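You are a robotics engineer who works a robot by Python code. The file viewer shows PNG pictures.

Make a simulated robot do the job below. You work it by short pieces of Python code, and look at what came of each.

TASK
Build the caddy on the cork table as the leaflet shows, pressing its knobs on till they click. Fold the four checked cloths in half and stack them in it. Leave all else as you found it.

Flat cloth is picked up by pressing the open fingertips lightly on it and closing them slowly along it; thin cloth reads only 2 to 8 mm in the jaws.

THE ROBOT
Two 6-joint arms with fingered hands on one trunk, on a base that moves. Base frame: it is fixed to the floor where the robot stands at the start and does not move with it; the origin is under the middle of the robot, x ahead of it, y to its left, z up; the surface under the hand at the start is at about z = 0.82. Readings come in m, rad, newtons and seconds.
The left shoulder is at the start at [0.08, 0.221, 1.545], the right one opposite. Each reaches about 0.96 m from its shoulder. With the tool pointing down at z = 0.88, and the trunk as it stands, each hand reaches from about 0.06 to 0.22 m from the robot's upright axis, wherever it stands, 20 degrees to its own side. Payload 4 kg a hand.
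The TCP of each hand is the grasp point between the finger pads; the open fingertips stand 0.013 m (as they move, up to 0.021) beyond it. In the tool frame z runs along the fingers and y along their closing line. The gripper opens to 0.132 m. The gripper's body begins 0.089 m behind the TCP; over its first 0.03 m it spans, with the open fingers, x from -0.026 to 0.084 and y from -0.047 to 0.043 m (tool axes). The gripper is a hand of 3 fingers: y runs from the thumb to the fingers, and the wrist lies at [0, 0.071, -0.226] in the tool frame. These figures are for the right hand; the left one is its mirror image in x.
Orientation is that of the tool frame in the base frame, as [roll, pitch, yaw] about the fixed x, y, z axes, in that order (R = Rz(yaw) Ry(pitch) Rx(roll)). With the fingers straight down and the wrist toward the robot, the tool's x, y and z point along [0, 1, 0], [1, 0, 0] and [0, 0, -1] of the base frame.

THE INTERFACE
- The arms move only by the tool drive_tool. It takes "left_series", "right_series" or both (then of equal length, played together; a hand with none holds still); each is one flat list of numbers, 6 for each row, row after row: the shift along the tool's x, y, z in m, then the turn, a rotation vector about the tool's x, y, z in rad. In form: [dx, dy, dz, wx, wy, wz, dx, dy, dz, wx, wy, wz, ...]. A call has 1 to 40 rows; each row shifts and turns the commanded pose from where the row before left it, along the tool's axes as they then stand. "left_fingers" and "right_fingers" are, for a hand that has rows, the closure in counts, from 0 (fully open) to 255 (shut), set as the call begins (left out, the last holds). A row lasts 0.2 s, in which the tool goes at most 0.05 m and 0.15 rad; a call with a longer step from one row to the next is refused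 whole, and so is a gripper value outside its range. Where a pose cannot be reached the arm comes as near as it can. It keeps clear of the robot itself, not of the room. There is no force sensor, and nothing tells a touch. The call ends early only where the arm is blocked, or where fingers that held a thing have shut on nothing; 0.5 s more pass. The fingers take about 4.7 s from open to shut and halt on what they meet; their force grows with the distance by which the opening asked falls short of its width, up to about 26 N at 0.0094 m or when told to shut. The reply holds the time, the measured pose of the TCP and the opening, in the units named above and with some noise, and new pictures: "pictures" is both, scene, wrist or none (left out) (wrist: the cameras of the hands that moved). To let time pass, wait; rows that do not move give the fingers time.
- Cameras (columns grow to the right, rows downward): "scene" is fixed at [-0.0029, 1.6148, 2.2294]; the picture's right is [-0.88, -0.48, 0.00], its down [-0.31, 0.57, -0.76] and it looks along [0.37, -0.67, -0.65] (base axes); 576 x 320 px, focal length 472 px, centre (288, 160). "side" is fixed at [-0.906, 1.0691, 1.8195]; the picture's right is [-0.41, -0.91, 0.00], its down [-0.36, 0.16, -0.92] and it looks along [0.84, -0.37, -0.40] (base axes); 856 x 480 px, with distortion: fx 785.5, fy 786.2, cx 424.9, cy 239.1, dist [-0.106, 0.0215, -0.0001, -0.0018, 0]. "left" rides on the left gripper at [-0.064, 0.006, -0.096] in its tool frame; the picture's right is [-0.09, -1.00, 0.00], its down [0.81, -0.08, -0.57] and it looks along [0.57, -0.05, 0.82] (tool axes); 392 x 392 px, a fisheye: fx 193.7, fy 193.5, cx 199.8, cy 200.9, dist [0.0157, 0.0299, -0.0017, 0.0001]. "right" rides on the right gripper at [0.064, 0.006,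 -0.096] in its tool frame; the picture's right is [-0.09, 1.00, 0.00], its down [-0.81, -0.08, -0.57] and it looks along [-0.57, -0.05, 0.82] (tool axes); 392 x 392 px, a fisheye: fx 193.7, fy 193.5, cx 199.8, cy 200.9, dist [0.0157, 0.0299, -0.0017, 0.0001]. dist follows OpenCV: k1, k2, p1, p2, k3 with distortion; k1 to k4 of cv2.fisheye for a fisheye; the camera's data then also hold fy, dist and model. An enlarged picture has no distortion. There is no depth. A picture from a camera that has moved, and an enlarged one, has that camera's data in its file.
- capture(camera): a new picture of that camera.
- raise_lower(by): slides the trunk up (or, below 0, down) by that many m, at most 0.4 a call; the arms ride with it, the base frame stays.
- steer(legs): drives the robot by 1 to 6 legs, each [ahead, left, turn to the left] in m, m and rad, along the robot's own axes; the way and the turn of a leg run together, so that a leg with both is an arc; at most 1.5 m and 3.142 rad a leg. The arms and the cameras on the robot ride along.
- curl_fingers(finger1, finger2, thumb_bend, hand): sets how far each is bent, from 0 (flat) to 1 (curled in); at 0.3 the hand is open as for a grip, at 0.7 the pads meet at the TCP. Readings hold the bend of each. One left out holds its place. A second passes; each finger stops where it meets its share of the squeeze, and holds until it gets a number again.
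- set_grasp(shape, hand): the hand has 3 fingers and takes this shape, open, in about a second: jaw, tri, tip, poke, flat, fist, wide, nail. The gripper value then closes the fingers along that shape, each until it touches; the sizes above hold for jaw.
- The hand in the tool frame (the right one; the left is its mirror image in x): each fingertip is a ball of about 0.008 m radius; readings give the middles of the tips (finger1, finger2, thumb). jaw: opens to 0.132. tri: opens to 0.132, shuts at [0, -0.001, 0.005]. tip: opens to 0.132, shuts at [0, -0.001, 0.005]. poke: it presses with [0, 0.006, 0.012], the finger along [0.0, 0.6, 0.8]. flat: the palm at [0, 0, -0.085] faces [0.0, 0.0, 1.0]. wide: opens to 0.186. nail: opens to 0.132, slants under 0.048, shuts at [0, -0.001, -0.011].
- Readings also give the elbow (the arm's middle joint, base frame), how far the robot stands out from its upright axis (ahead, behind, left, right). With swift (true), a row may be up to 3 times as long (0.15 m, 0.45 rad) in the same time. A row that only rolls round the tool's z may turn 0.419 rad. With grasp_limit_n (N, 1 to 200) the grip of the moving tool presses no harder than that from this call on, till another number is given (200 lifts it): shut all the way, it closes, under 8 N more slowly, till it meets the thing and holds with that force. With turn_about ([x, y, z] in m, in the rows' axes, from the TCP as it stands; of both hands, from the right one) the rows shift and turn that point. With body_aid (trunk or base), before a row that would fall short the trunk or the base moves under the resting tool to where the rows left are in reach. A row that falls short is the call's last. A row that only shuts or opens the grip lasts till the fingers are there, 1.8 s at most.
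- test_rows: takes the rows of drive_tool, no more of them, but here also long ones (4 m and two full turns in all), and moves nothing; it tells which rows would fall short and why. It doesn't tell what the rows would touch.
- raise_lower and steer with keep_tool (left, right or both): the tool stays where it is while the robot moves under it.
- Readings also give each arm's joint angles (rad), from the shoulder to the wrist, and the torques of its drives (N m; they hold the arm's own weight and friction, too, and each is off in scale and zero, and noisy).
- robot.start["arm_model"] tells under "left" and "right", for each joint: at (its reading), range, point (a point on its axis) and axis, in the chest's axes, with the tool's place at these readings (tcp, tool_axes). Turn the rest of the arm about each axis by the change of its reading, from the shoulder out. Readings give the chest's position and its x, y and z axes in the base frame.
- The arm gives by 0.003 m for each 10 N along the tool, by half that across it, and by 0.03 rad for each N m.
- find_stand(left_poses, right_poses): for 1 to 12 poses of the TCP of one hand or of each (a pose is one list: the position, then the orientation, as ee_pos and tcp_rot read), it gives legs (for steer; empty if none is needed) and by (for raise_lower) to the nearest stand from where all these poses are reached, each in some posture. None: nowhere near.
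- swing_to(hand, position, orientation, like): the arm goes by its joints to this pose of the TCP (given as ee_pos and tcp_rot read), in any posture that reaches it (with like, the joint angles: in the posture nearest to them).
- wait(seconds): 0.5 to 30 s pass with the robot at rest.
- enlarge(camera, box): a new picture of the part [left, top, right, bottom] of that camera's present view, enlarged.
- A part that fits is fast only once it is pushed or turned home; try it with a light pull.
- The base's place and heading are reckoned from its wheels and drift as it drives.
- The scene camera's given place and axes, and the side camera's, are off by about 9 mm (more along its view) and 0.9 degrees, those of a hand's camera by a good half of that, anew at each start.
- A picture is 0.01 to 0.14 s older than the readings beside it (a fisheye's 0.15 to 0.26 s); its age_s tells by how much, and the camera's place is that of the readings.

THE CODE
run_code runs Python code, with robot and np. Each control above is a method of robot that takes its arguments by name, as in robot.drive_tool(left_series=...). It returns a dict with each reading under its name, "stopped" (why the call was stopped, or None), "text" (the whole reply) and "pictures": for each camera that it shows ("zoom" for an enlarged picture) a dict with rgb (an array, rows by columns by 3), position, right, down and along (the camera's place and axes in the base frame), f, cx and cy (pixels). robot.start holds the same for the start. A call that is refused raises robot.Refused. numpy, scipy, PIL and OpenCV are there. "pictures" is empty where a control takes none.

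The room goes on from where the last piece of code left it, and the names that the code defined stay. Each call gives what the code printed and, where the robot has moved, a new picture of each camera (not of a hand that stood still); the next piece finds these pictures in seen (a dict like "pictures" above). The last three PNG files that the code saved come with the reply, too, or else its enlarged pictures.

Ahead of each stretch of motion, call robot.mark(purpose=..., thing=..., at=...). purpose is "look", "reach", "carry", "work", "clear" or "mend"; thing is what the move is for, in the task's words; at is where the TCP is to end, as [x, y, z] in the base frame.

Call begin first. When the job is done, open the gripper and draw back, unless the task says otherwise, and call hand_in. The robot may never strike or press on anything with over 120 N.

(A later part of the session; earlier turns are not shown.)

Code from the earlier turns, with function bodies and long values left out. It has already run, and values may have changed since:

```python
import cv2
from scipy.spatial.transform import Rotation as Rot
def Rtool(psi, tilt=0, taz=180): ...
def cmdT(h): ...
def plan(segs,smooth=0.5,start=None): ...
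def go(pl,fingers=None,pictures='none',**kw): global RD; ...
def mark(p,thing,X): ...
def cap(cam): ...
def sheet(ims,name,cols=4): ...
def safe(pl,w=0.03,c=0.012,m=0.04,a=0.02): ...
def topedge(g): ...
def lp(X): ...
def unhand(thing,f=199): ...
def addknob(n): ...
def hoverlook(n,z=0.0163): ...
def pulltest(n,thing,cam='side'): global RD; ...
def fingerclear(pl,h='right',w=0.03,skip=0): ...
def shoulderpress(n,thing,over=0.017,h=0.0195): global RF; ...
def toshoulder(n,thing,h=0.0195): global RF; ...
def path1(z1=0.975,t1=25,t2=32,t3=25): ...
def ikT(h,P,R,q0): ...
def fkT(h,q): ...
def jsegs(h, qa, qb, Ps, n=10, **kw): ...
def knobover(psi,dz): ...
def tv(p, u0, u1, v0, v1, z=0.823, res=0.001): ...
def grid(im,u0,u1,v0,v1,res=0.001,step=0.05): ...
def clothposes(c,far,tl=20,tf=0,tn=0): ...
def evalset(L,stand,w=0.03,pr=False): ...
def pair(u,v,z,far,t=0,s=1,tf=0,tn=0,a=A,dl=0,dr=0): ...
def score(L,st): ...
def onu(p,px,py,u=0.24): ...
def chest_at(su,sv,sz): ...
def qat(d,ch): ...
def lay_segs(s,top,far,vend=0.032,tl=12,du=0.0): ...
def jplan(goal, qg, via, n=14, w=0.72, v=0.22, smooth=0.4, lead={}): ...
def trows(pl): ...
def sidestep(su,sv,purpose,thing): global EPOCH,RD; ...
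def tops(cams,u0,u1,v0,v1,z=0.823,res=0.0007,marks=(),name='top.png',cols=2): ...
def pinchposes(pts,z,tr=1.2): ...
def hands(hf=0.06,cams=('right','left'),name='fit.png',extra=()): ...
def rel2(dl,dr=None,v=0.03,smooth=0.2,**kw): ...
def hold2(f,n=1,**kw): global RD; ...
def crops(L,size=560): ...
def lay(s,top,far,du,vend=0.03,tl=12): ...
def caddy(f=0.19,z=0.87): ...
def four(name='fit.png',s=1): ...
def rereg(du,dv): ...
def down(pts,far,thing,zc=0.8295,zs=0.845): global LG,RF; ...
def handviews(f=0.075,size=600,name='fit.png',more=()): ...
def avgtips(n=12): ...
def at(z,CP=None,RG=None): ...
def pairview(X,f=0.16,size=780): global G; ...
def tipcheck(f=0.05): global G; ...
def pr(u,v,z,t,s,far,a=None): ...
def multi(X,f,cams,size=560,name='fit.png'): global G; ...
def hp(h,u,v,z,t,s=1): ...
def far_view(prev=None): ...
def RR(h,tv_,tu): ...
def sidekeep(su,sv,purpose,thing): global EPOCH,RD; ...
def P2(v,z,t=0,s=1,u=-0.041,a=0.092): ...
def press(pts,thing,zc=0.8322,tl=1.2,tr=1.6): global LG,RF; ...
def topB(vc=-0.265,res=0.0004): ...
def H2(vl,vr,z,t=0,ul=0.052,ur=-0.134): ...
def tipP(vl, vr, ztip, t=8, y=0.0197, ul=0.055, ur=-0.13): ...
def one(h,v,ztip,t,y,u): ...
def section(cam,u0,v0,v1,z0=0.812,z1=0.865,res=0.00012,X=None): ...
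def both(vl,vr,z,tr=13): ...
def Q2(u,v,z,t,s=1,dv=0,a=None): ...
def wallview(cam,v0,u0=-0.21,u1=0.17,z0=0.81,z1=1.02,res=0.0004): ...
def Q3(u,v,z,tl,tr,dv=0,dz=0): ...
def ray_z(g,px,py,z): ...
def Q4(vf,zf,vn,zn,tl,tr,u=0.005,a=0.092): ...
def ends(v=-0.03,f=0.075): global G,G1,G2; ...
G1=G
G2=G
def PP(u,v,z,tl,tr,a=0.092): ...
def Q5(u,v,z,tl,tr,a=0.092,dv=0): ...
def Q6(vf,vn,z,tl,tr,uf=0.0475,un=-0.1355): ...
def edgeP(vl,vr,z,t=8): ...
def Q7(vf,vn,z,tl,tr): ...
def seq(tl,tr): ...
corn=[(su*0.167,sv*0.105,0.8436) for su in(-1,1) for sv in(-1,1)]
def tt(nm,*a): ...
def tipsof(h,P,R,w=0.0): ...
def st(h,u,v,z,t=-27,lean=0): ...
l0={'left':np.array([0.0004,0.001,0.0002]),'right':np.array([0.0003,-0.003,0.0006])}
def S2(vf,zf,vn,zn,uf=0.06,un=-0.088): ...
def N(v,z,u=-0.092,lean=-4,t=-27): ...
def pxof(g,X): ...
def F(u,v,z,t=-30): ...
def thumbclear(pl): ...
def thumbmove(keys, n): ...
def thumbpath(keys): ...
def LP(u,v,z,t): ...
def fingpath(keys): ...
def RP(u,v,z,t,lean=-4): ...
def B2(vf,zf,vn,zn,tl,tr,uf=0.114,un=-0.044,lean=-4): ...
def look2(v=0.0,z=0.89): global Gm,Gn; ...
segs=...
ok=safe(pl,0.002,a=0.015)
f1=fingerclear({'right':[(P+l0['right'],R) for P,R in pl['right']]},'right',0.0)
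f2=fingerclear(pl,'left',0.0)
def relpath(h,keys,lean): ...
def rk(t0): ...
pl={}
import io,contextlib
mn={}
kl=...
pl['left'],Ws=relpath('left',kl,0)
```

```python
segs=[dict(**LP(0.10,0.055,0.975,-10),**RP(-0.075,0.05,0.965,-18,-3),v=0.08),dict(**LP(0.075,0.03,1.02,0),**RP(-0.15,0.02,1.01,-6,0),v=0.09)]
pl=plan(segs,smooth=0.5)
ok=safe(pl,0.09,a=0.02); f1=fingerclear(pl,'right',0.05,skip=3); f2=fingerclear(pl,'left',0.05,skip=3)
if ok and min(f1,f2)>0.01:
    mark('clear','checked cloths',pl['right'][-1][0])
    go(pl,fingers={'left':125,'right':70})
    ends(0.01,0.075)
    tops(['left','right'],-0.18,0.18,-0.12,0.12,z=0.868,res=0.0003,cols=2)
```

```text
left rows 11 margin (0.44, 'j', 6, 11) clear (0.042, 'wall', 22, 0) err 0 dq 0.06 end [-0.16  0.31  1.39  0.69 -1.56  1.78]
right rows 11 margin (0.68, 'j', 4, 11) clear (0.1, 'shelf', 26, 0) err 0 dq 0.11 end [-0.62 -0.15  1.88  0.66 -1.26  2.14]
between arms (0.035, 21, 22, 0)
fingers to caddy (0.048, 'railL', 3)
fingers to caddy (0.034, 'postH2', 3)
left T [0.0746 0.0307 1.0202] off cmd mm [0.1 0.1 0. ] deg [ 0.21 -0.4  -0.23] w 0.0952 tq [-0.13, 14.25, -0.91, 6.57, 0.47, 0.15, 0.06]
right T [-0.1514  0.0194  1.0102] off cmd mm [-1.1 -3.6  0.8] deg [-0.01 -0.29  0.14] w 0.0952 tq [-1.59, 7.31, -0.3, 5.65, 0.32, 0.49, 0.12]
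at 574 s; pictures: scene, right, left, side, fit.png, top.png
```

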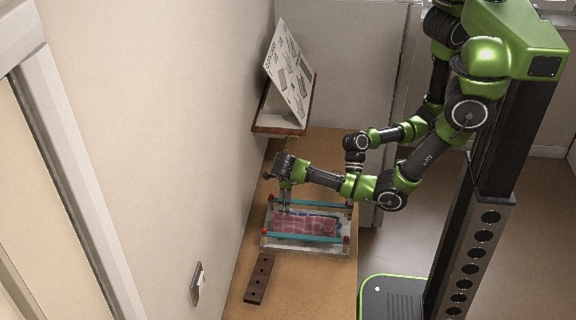

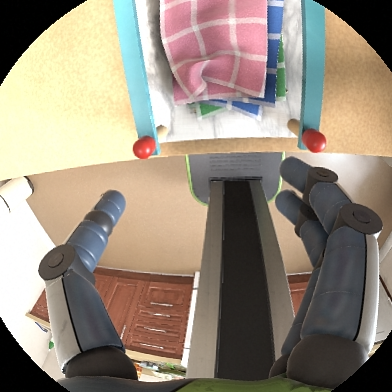

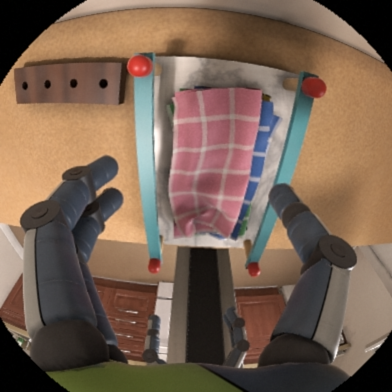

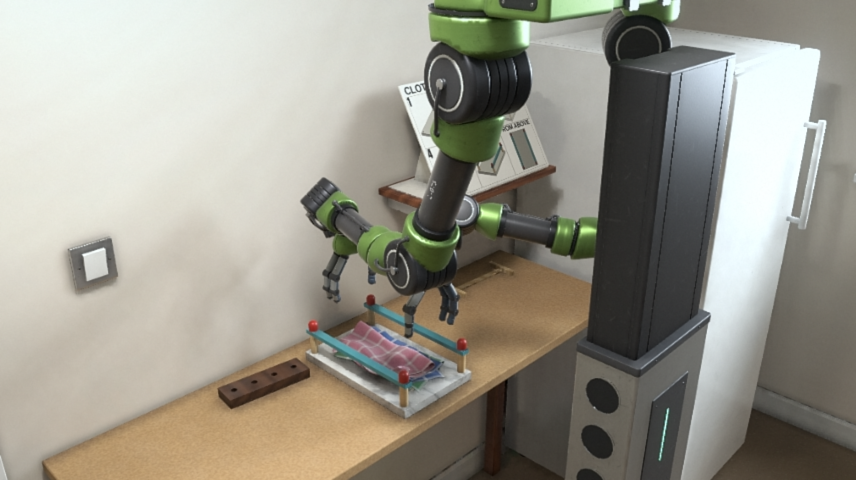

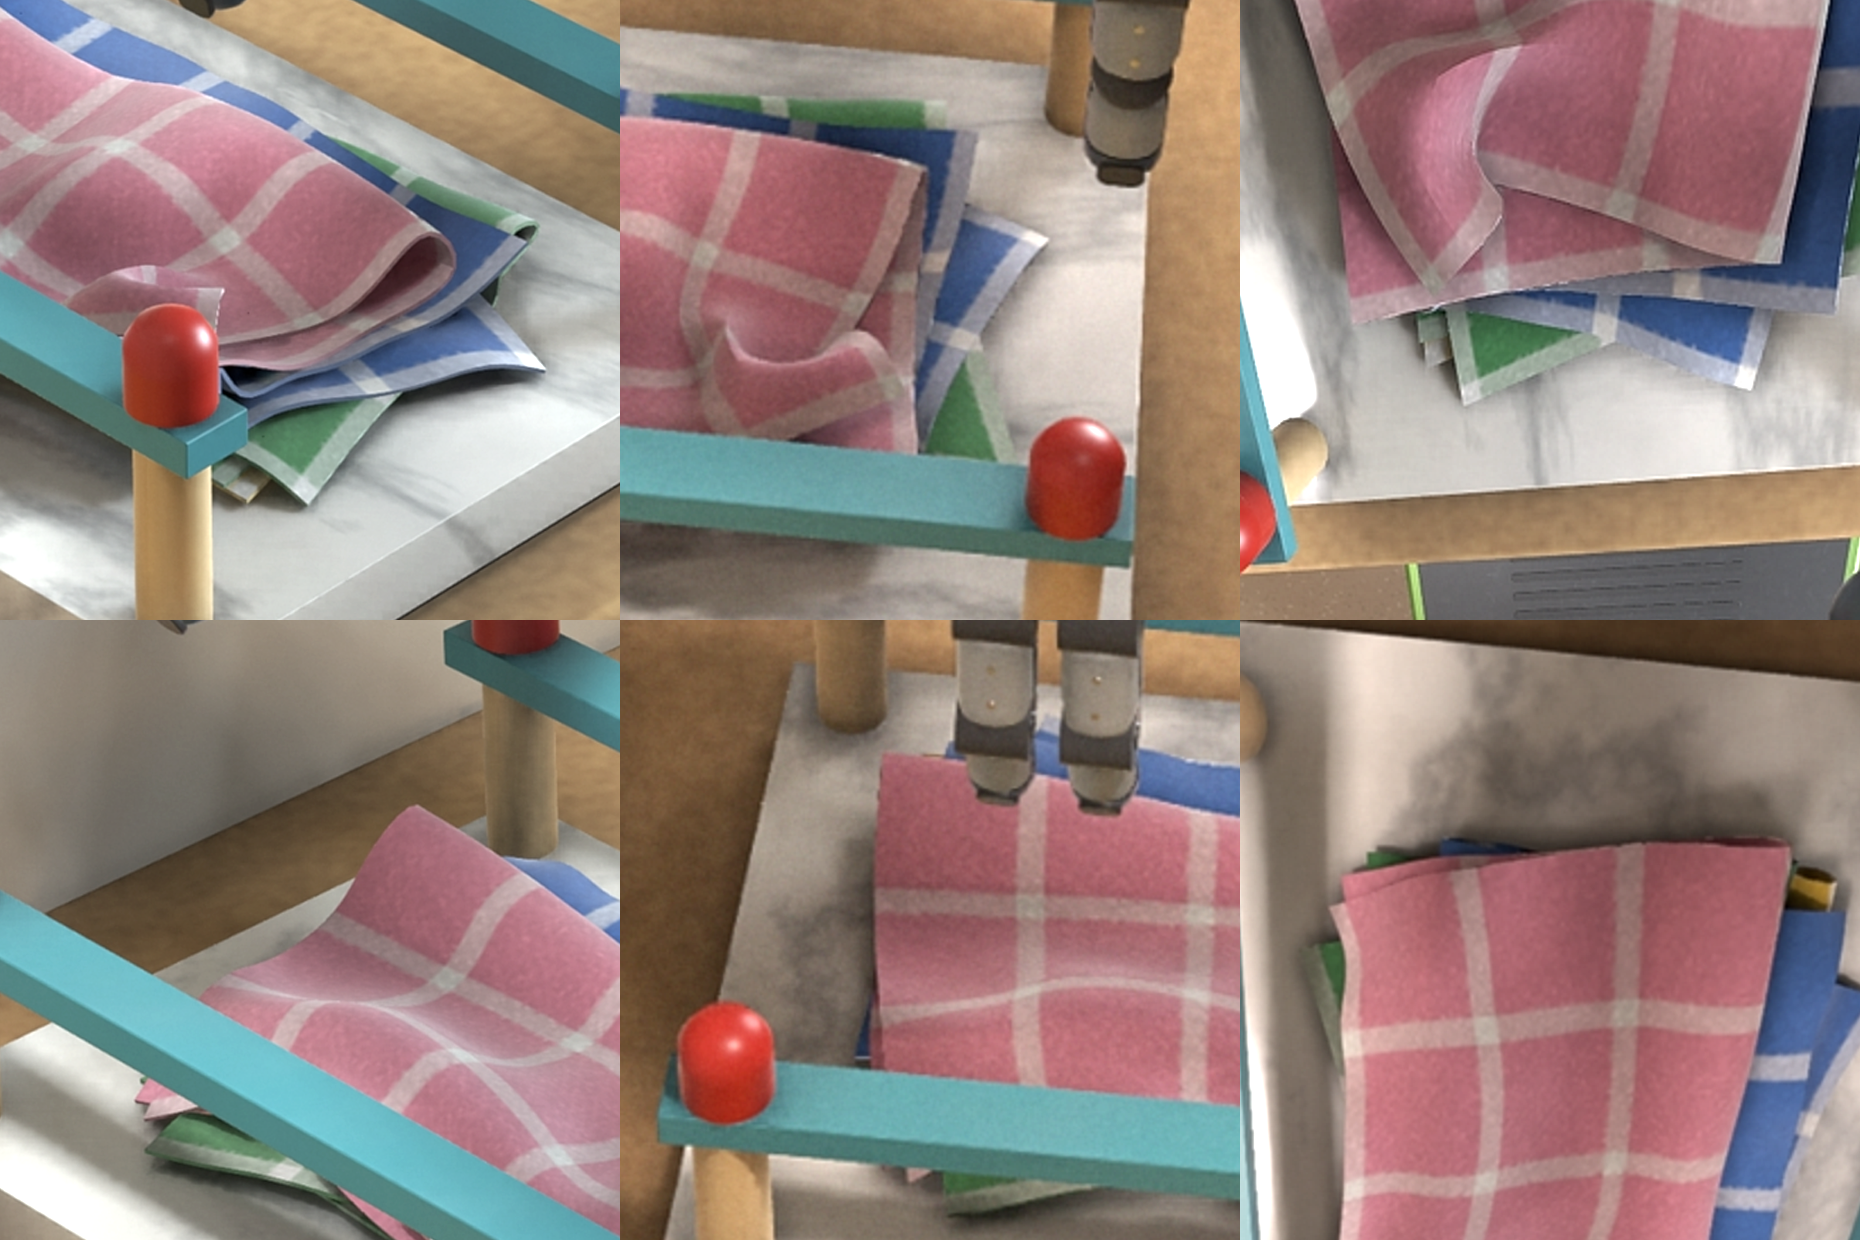

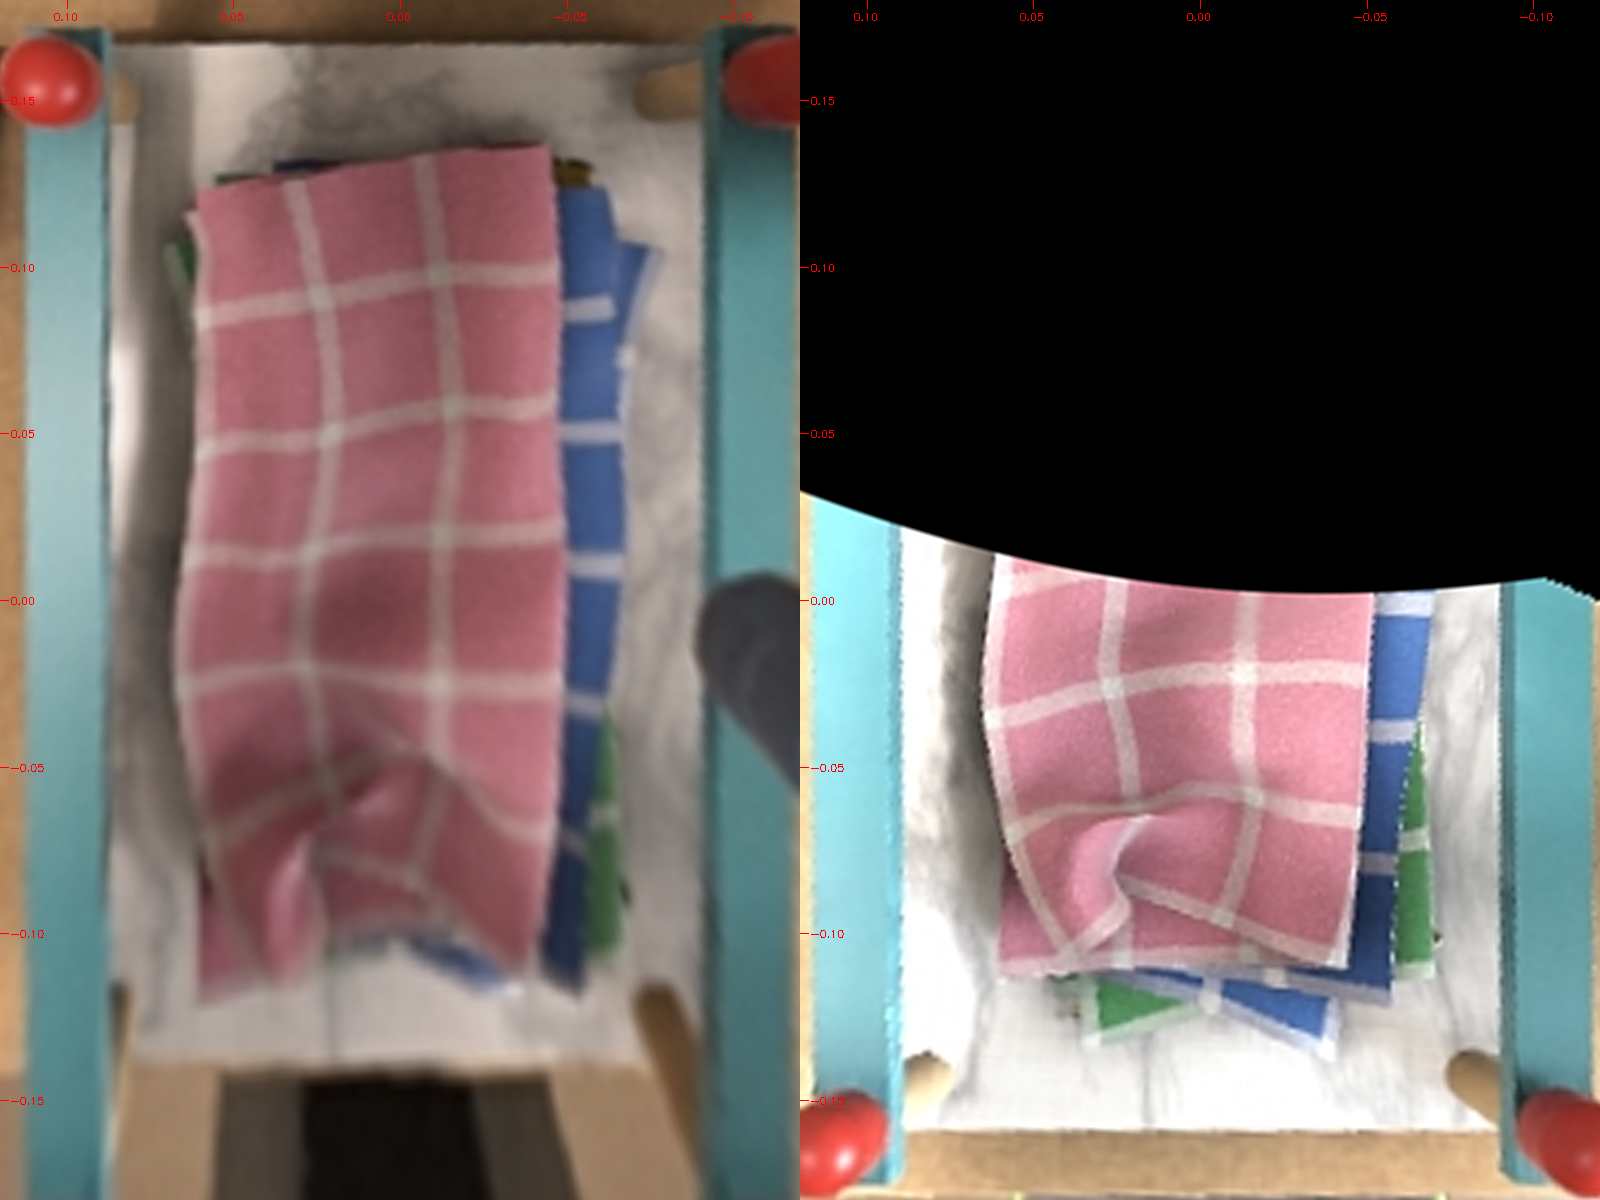

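```python
G=G1
a=tt('pink near top corner',('side',224,289),('scene',909,385),('right',1440,291))
print('bottom near',[ray_z(G1['right'],1354-1240,322,z) for z in(0.86,0.868,0.876)])
tt('crest',('side',150,266),('scene',868,333),('right',1500,205))
tt('crest2',('side',95,280),('scene',730,335),('right',1475,120))
tt('s4 edge',('side',318,320),('scene',860,305),('right',1625,218))
tt('s4 l5',('side',230,243),('scene',707,258))
tt('fold near end',('side',432,235),('scene',922,168),('right',1778,262))
tt('blue near bottom corner',('side',545,371),('scene',1048,240),('right',1750,389))
tt('blue near top corner',('side',527,240),('scene',977,131),('right',1835,312))
G=G2; o=620
a=tt('pink far top corner',('side',143,1118-o),('left',1331,907-o))
b=tt('pink far bottom corner',('side',136,1100-o),('left',1343,874-o))
print(np.linalg.norm(a-b))
tt('fold far end',('side',415,805-o),('scene',884,753-o),('left',1788,848-o))
Gn=multi([-0.09,0.03,0.878],0.045,['side','scene','right','left'],size=470)
sheet([np.clip(Gn[c]['rgb'].astype(float)*1.3,0,255).astype(np.uint8) for c in Gn],'fit.png',4)
```

```text
pink near top corner   [-0.1091  0.0359  0.885 ] [0.0049, 0.0057, 0.0017]
bottom near [array([-0.1149,  0.0621,  0.86  ]), array([-0.1141,  0.0602,  0.868 ]), array([-0.1132,  0.0583,  0.876 ])]
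crest                  [-0.0927  0.0273  0.8847] [0.0106, 0.0076, 0.0076]
crest2                 [-0.07    0.0283  0.8745] [0.0079, 0.0045, 0.0078]
s4 edge                [-0.0986 -0.0088  0.855 ] [0.0009, 0.0011, 0.0003]
s4 l5                  [-0.0598 -0.0171  0.8567] [0.0004, 0.0004]
fold near end          [-0.1098 -0.0413  0.8705] [0.0021, 0.0012, 0.002]
blue near bottom corner [-0.1432 -0.0441  0.8448] [0.0003, 0.0004, 0.0003]
blue near top corner   [-0.1231 -0.0586  0.8667] [0.0003, 0.0008, 0.0006]
pink far top corner    [0.1133 0.0659 0.8476] [0.0005, 0.0005]
pink far bottom corner [0.1207 0.0623 0.8478] [0.0009, 0.0009]
0.008274898615830462
fold far end           [ 0.1347 -0.0413  0.8807] [0.0003, 0.0007, 0.0009]
at 574 s; pictures: fit.png
```

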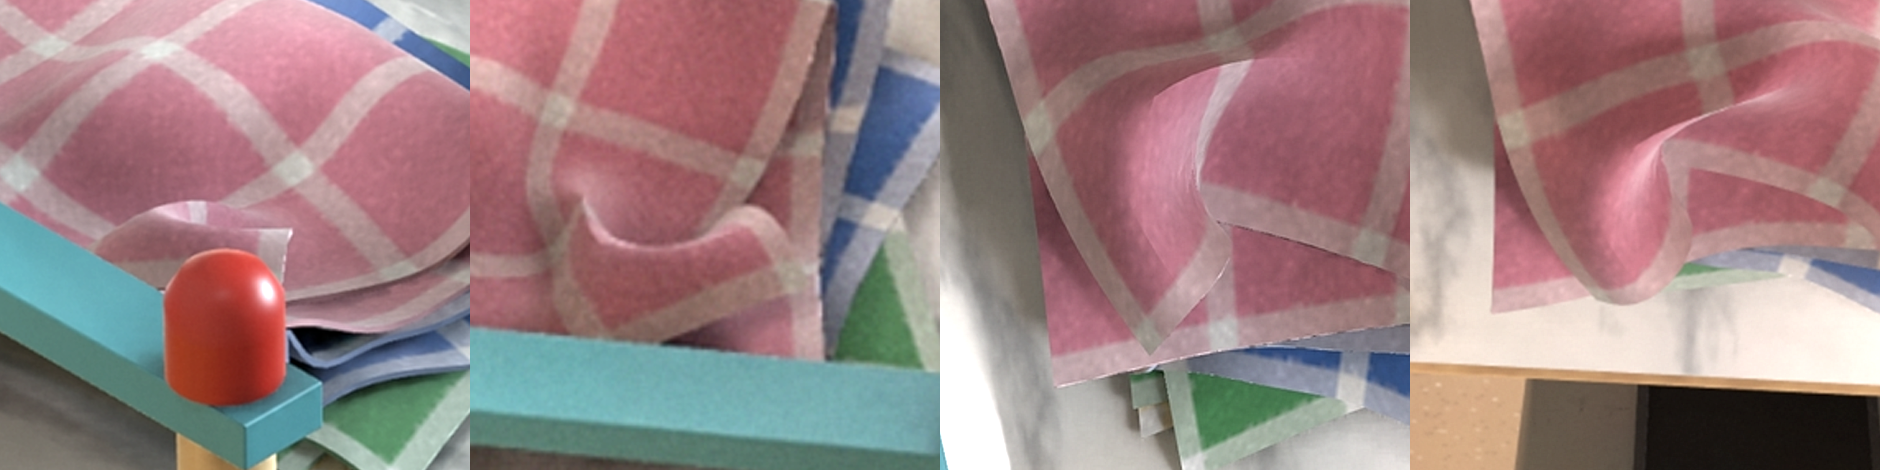

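```python
G=Gn
tt('corner (scene,right)',('scene',806,288),('right',1152,353))
tt('corner (side too)',('side',283,292),('scene',806,288),('right',1152,353))
tt('crest end',('side',292,230),('scene',757,208),('right',1230,240))
tt('s5 on crest',('side',198,203),('scene',665,243),('right',1200,165))
tt('edge l5',('scene',600,335),('right',1035,125),('left',1505,130))
tt('s5 l5',('side',15,180),('scene',540,215),('right',1228,45),('left',1703,62))
tt('bottom corner (right,left)',('right',1056,387),('left',1492,313))
tt('S base',('right',1205,195),('left',1665,155))
```

```text
corner (scene,right)   [-0.1097  0.0374  0.8742] [0.0001, 0.0001]
corner (side too)      [-0.1096  0.0373  0.8762] [0.0013, 0.0014, 0.0003]
crest end              [-0.0955  0.0199  0.8765] [0.0004, 0.0039, 0.0037]
s5 on crest            [-0.0799  0.0271  0.8762] [0.0034, 0.004, 0.0028]
edge l5                [-0.0706  0.0555  0.8741] [0.0016, 0.0007, 0.0021]
s5 l5                  [-0.0533  0.0262  0.872 ] [0.0198, 0.0052, 0.0127, 0.0048]
bottom corner (right,left) [-0.1137  0.0587  0.8773] [0.0007, 0.0007]
S base                 [-0.0842  0.0261  0.861 ] [0.0009, 0.0009]
at 574 s; pictures: none, as the robot has not moved
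```

```python
Lg=(np.array([-0.12,0.19,1.07]),Rtool(70,8,160)); Rg=(np.array([-0.21,-0.14,1.04]),Rtool(-80,4,200))
pl=plan([dict(left=Lg,right=Rg,v=0.13)],smooth=0.6)
ok=safe(pl,0.132,a=0.02); trows(pl)
if ok:
    mark('clear','caddy',Rg[0])
    go(pl,fingers={'left':0,'right':0})
    tops(['side','scene'],-0.22,0.24,-0.72,0.45,z=0.8436,res=0.0008,cols=1,marks=[c_[:2] for c_ in corn],name='top.png')
    caddy(0.19,0.87)
```

```text
left rows 13 margin (-0.14, 'j', 6, 13) clear (0.077, 'wall', 22, 0) err 0 dq 0.09 end [ 0.29 -0.19  2.11  0.76 -2.14  1.24]
right rows 13 margin (0.33, 'j', 4, 12) clear (0.158, 'shelf', 22, 11) err 0 dq 0.05 end [-0.22 -0.47  2.24  0.71 -1.64  1.69]
between arms (0.058, 51, 20, 0)
NOT RUN
left hand would fall short: row 10, 11, 12 (row 10: joint 5 at its end (1 is at the shoulder); short by 0.01 m and 0.017 rad; no clear posture reaches the last pose from here; it does with the base 0.071 m ahead and 0.071 to the left; it does with the tool turned by [0.262, 0.0, 0.035] rad about the base axes; with body_aid the robot looks for a place from which the rows are in reach)
left fingertips at the last pose, as now bent (base frame): [[0.367, 0.71, 1.066], [0.343, 0.71, 1.061], [0.358,
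at 574 s; pictures: scene, side
```

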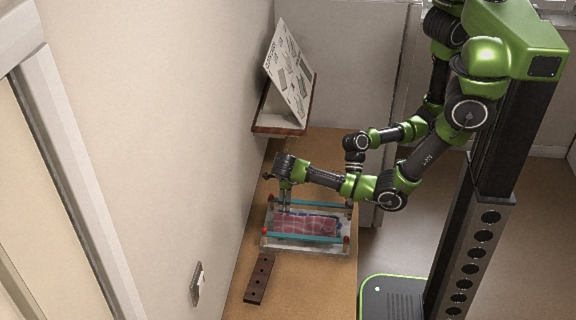

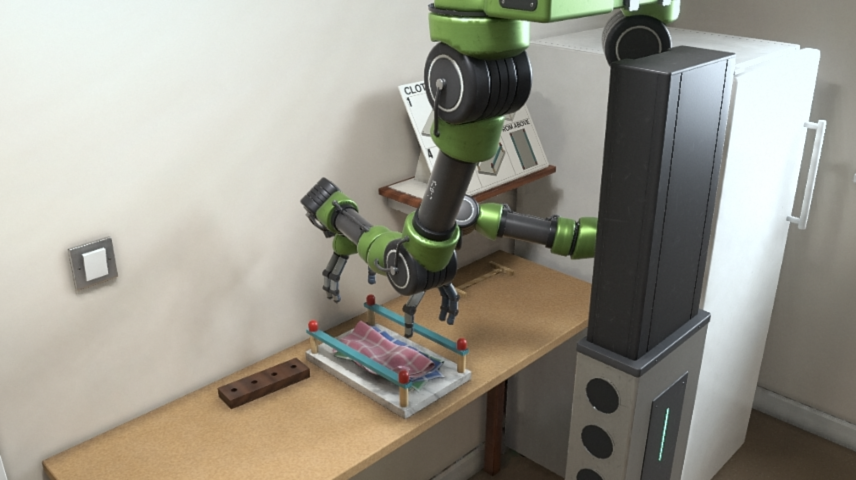

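```python
Lg=(np.array([-0.07,0.21,1.07]),Rtool(80,25,170)); Rg=(np.array([-0.19,-0.15,1.05]),Rtool(-85,12,200))
pl=plan([dict(left=Lg,right=Rg,v=0.13)],smooth=0.6)
ok=safe(pl,0.132,a=0.02)
if ok:
    mark('clear','caddy',Rg[0])
    go(pl,fingers={'left':0,'right':0})
    tops(['side','scene'],-0.22,0.24,-0.72,0.45,z=0.8436,res=0.0008,cols=1,marks=[c_[:2] for c_ in corn],name='top.png')
    caddy(0.19,0.87)
```

```text
left rows 13 margin (0.15, 'j', 6, 13) clear (0.077, 'wall', 22, 0) err 0 dq 0.1 end [ 0.42 -0.24  2.1   0.84 -1.86  1.08]
right rows 13 margin (0.29, 'j', 4, 12) clear (0.146, 'shelf', 22, 10) err 0 dq 0.07 end [-0.13 -0.52  2.28  0.74 -1.53  1.59]
between arms (0.058, 51, 20, 0)
left T [-0.0702  0.2102  1.07  ] off cmd mm [-0.2  0.2  0. ] deg [ 0.02 -0.33 -0.44] w 0.1832 tq [0.0, 3.99, -0.57, 6.66, 0.65, 0.15, 0.08]
right T [-0.1909 -0.1538  1.0503] off cmd mm [-0.9 -3.8  0.3] deg [ 0.05 -0.21  0.22] w 0.132 tq [-0.73, 0.53, -0.34, 5.51, 0.5, 0.34, 0.04]
at 578 s; pictures: scene, right, left, side, top.png, fit.png
```

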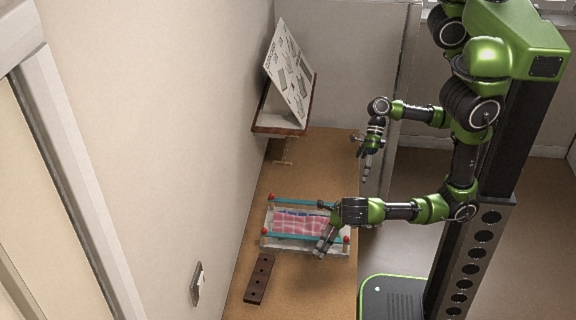

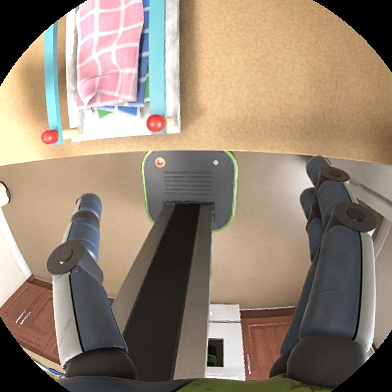

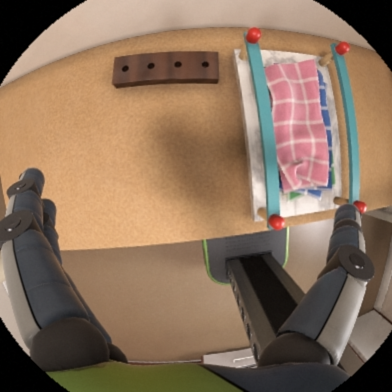

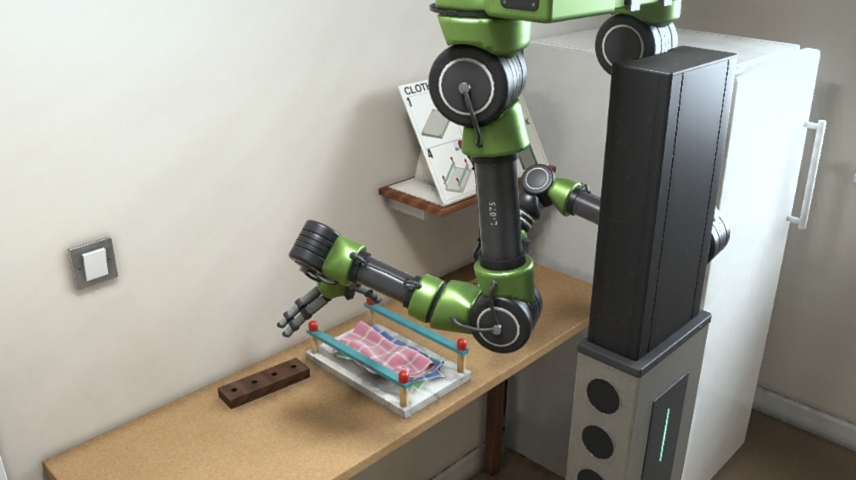

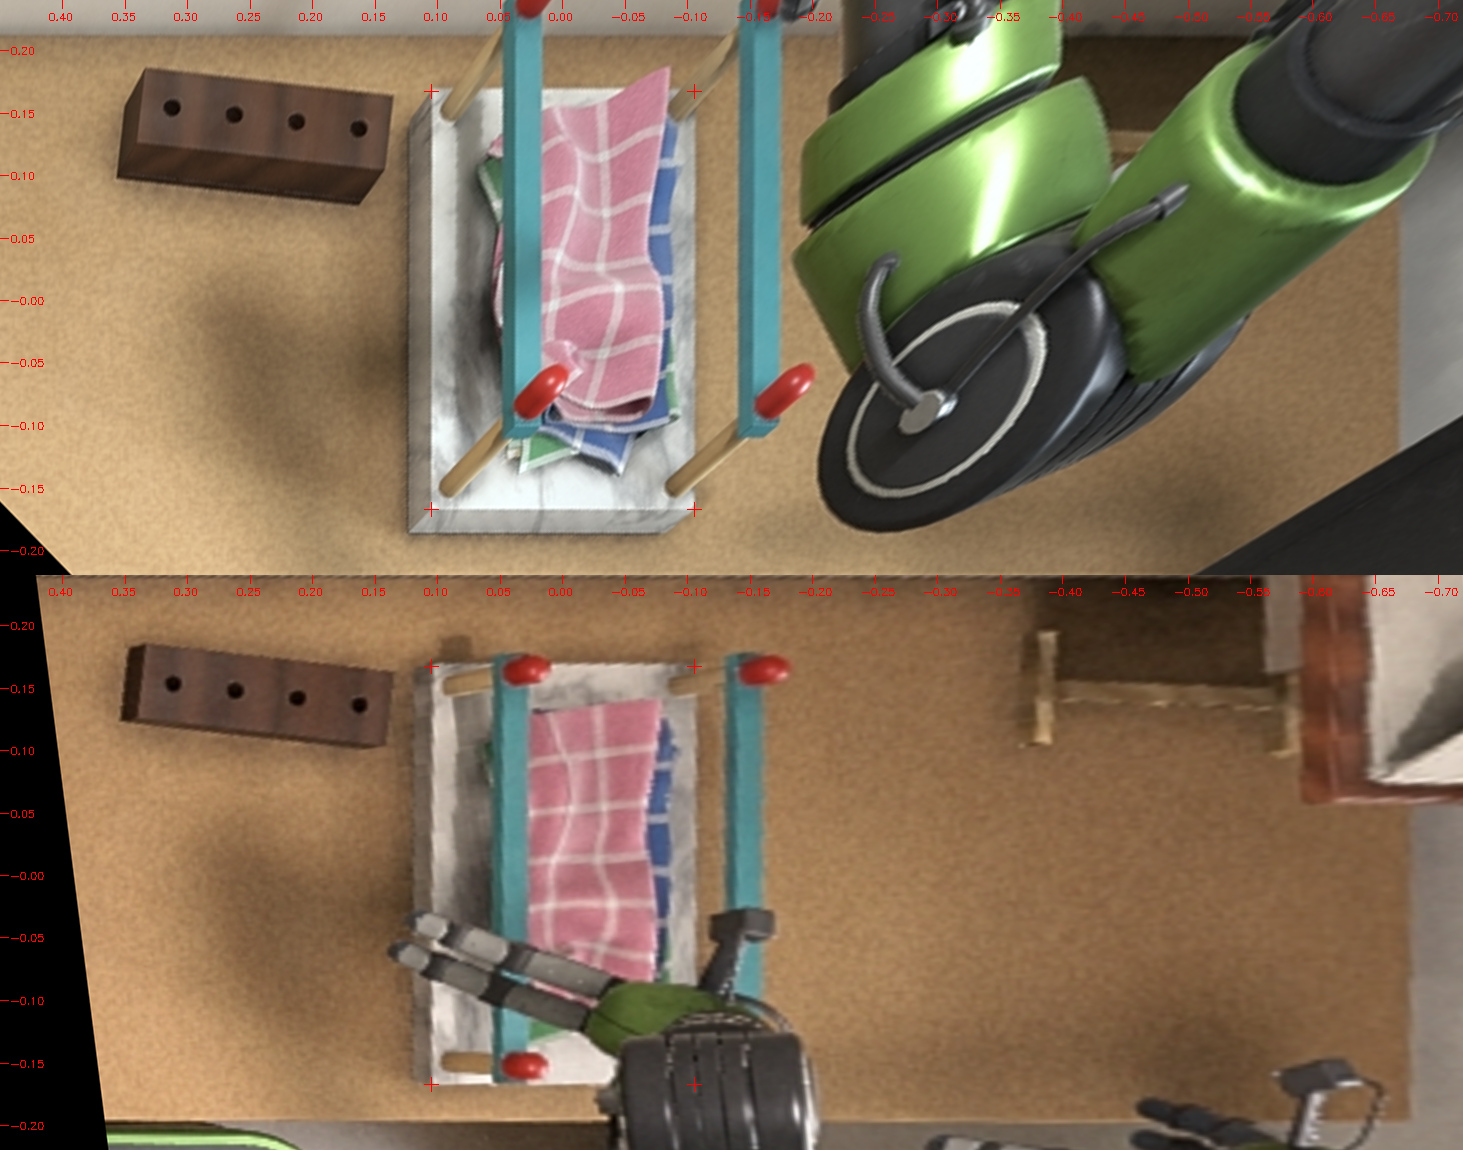

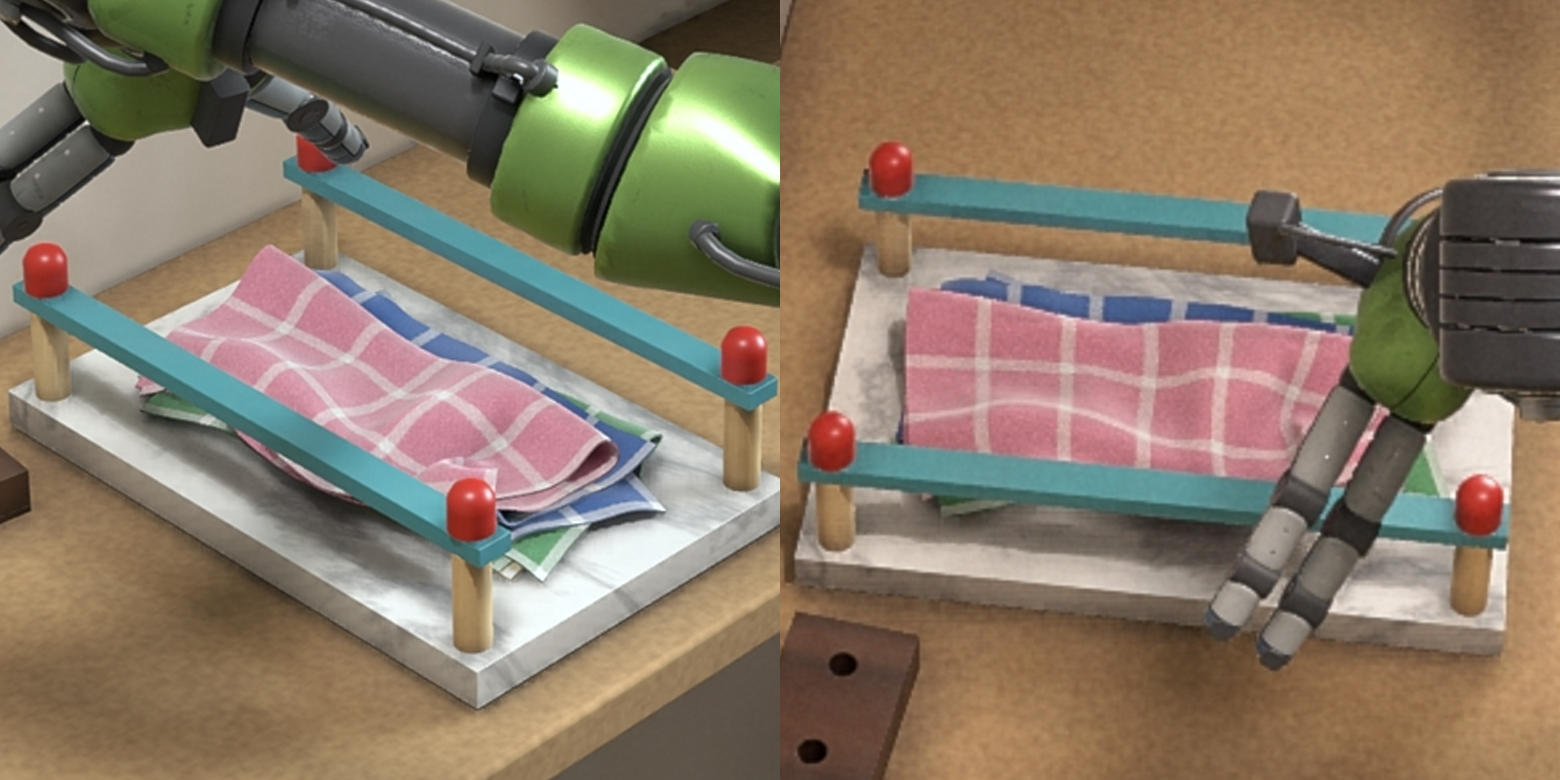

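```python
from PIL import Image
a=robot.start['pictures']['scene']['rgb']; b=cap('scene')['rgb']
c0=[cv2.resize(x[10:315,170:400],None,fx=3.2,fy=3.2,interpolation=cv2.INTER_CUBIC) for x in(a,b)]
Image.fromarray(np.hstack(c0)).save('fit.png')
```

```text
at 578 s; pictures: fit.png
```

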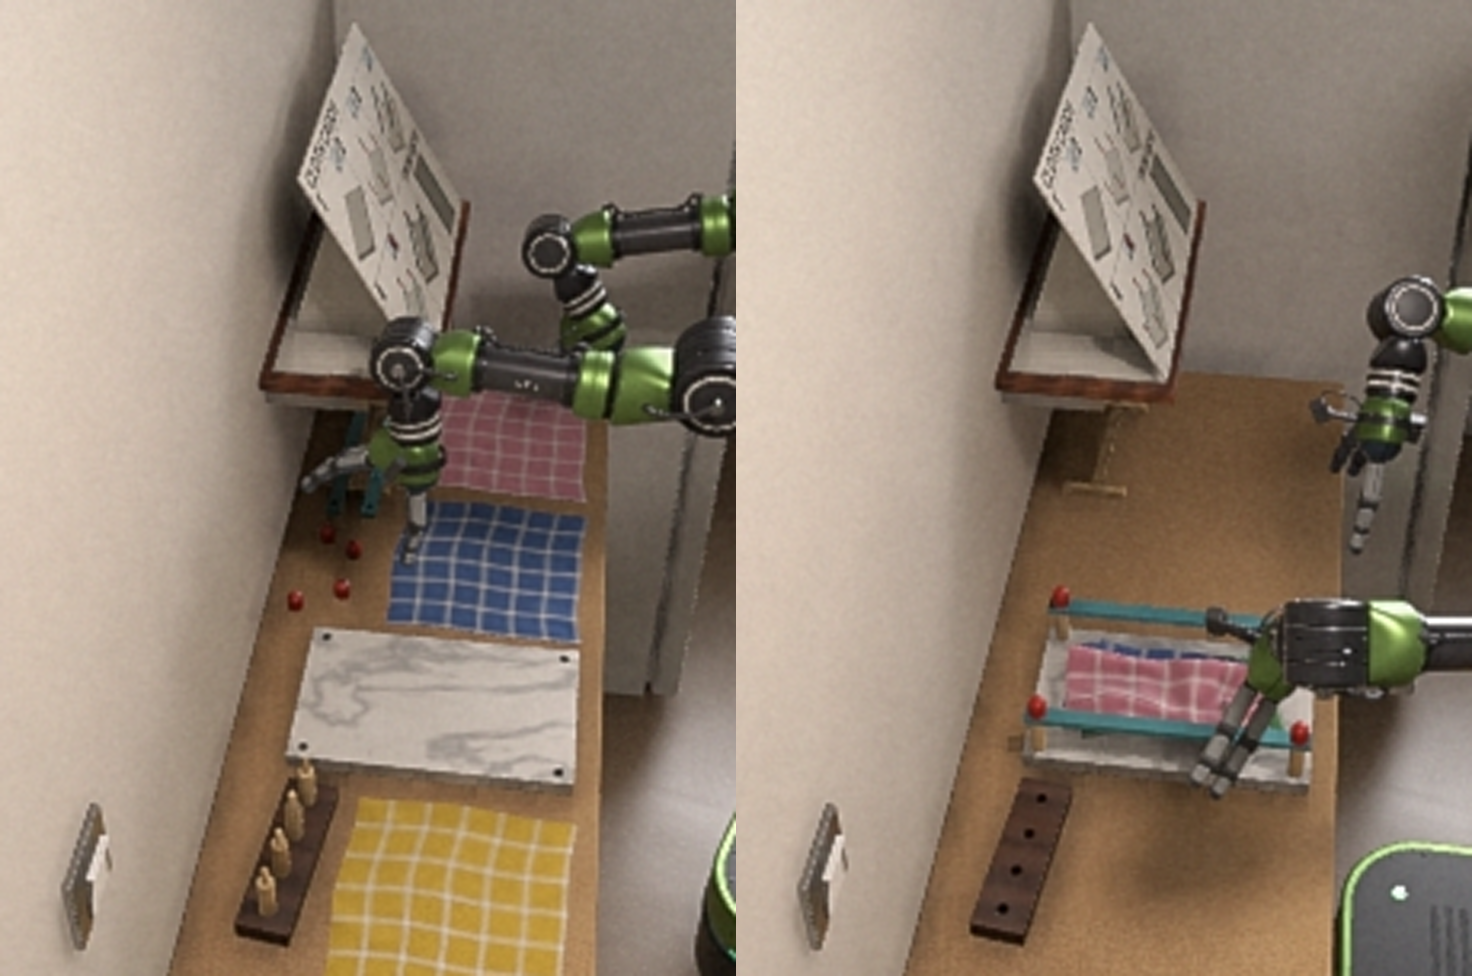

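Request:
hand_in()

```text
Handed in.
```

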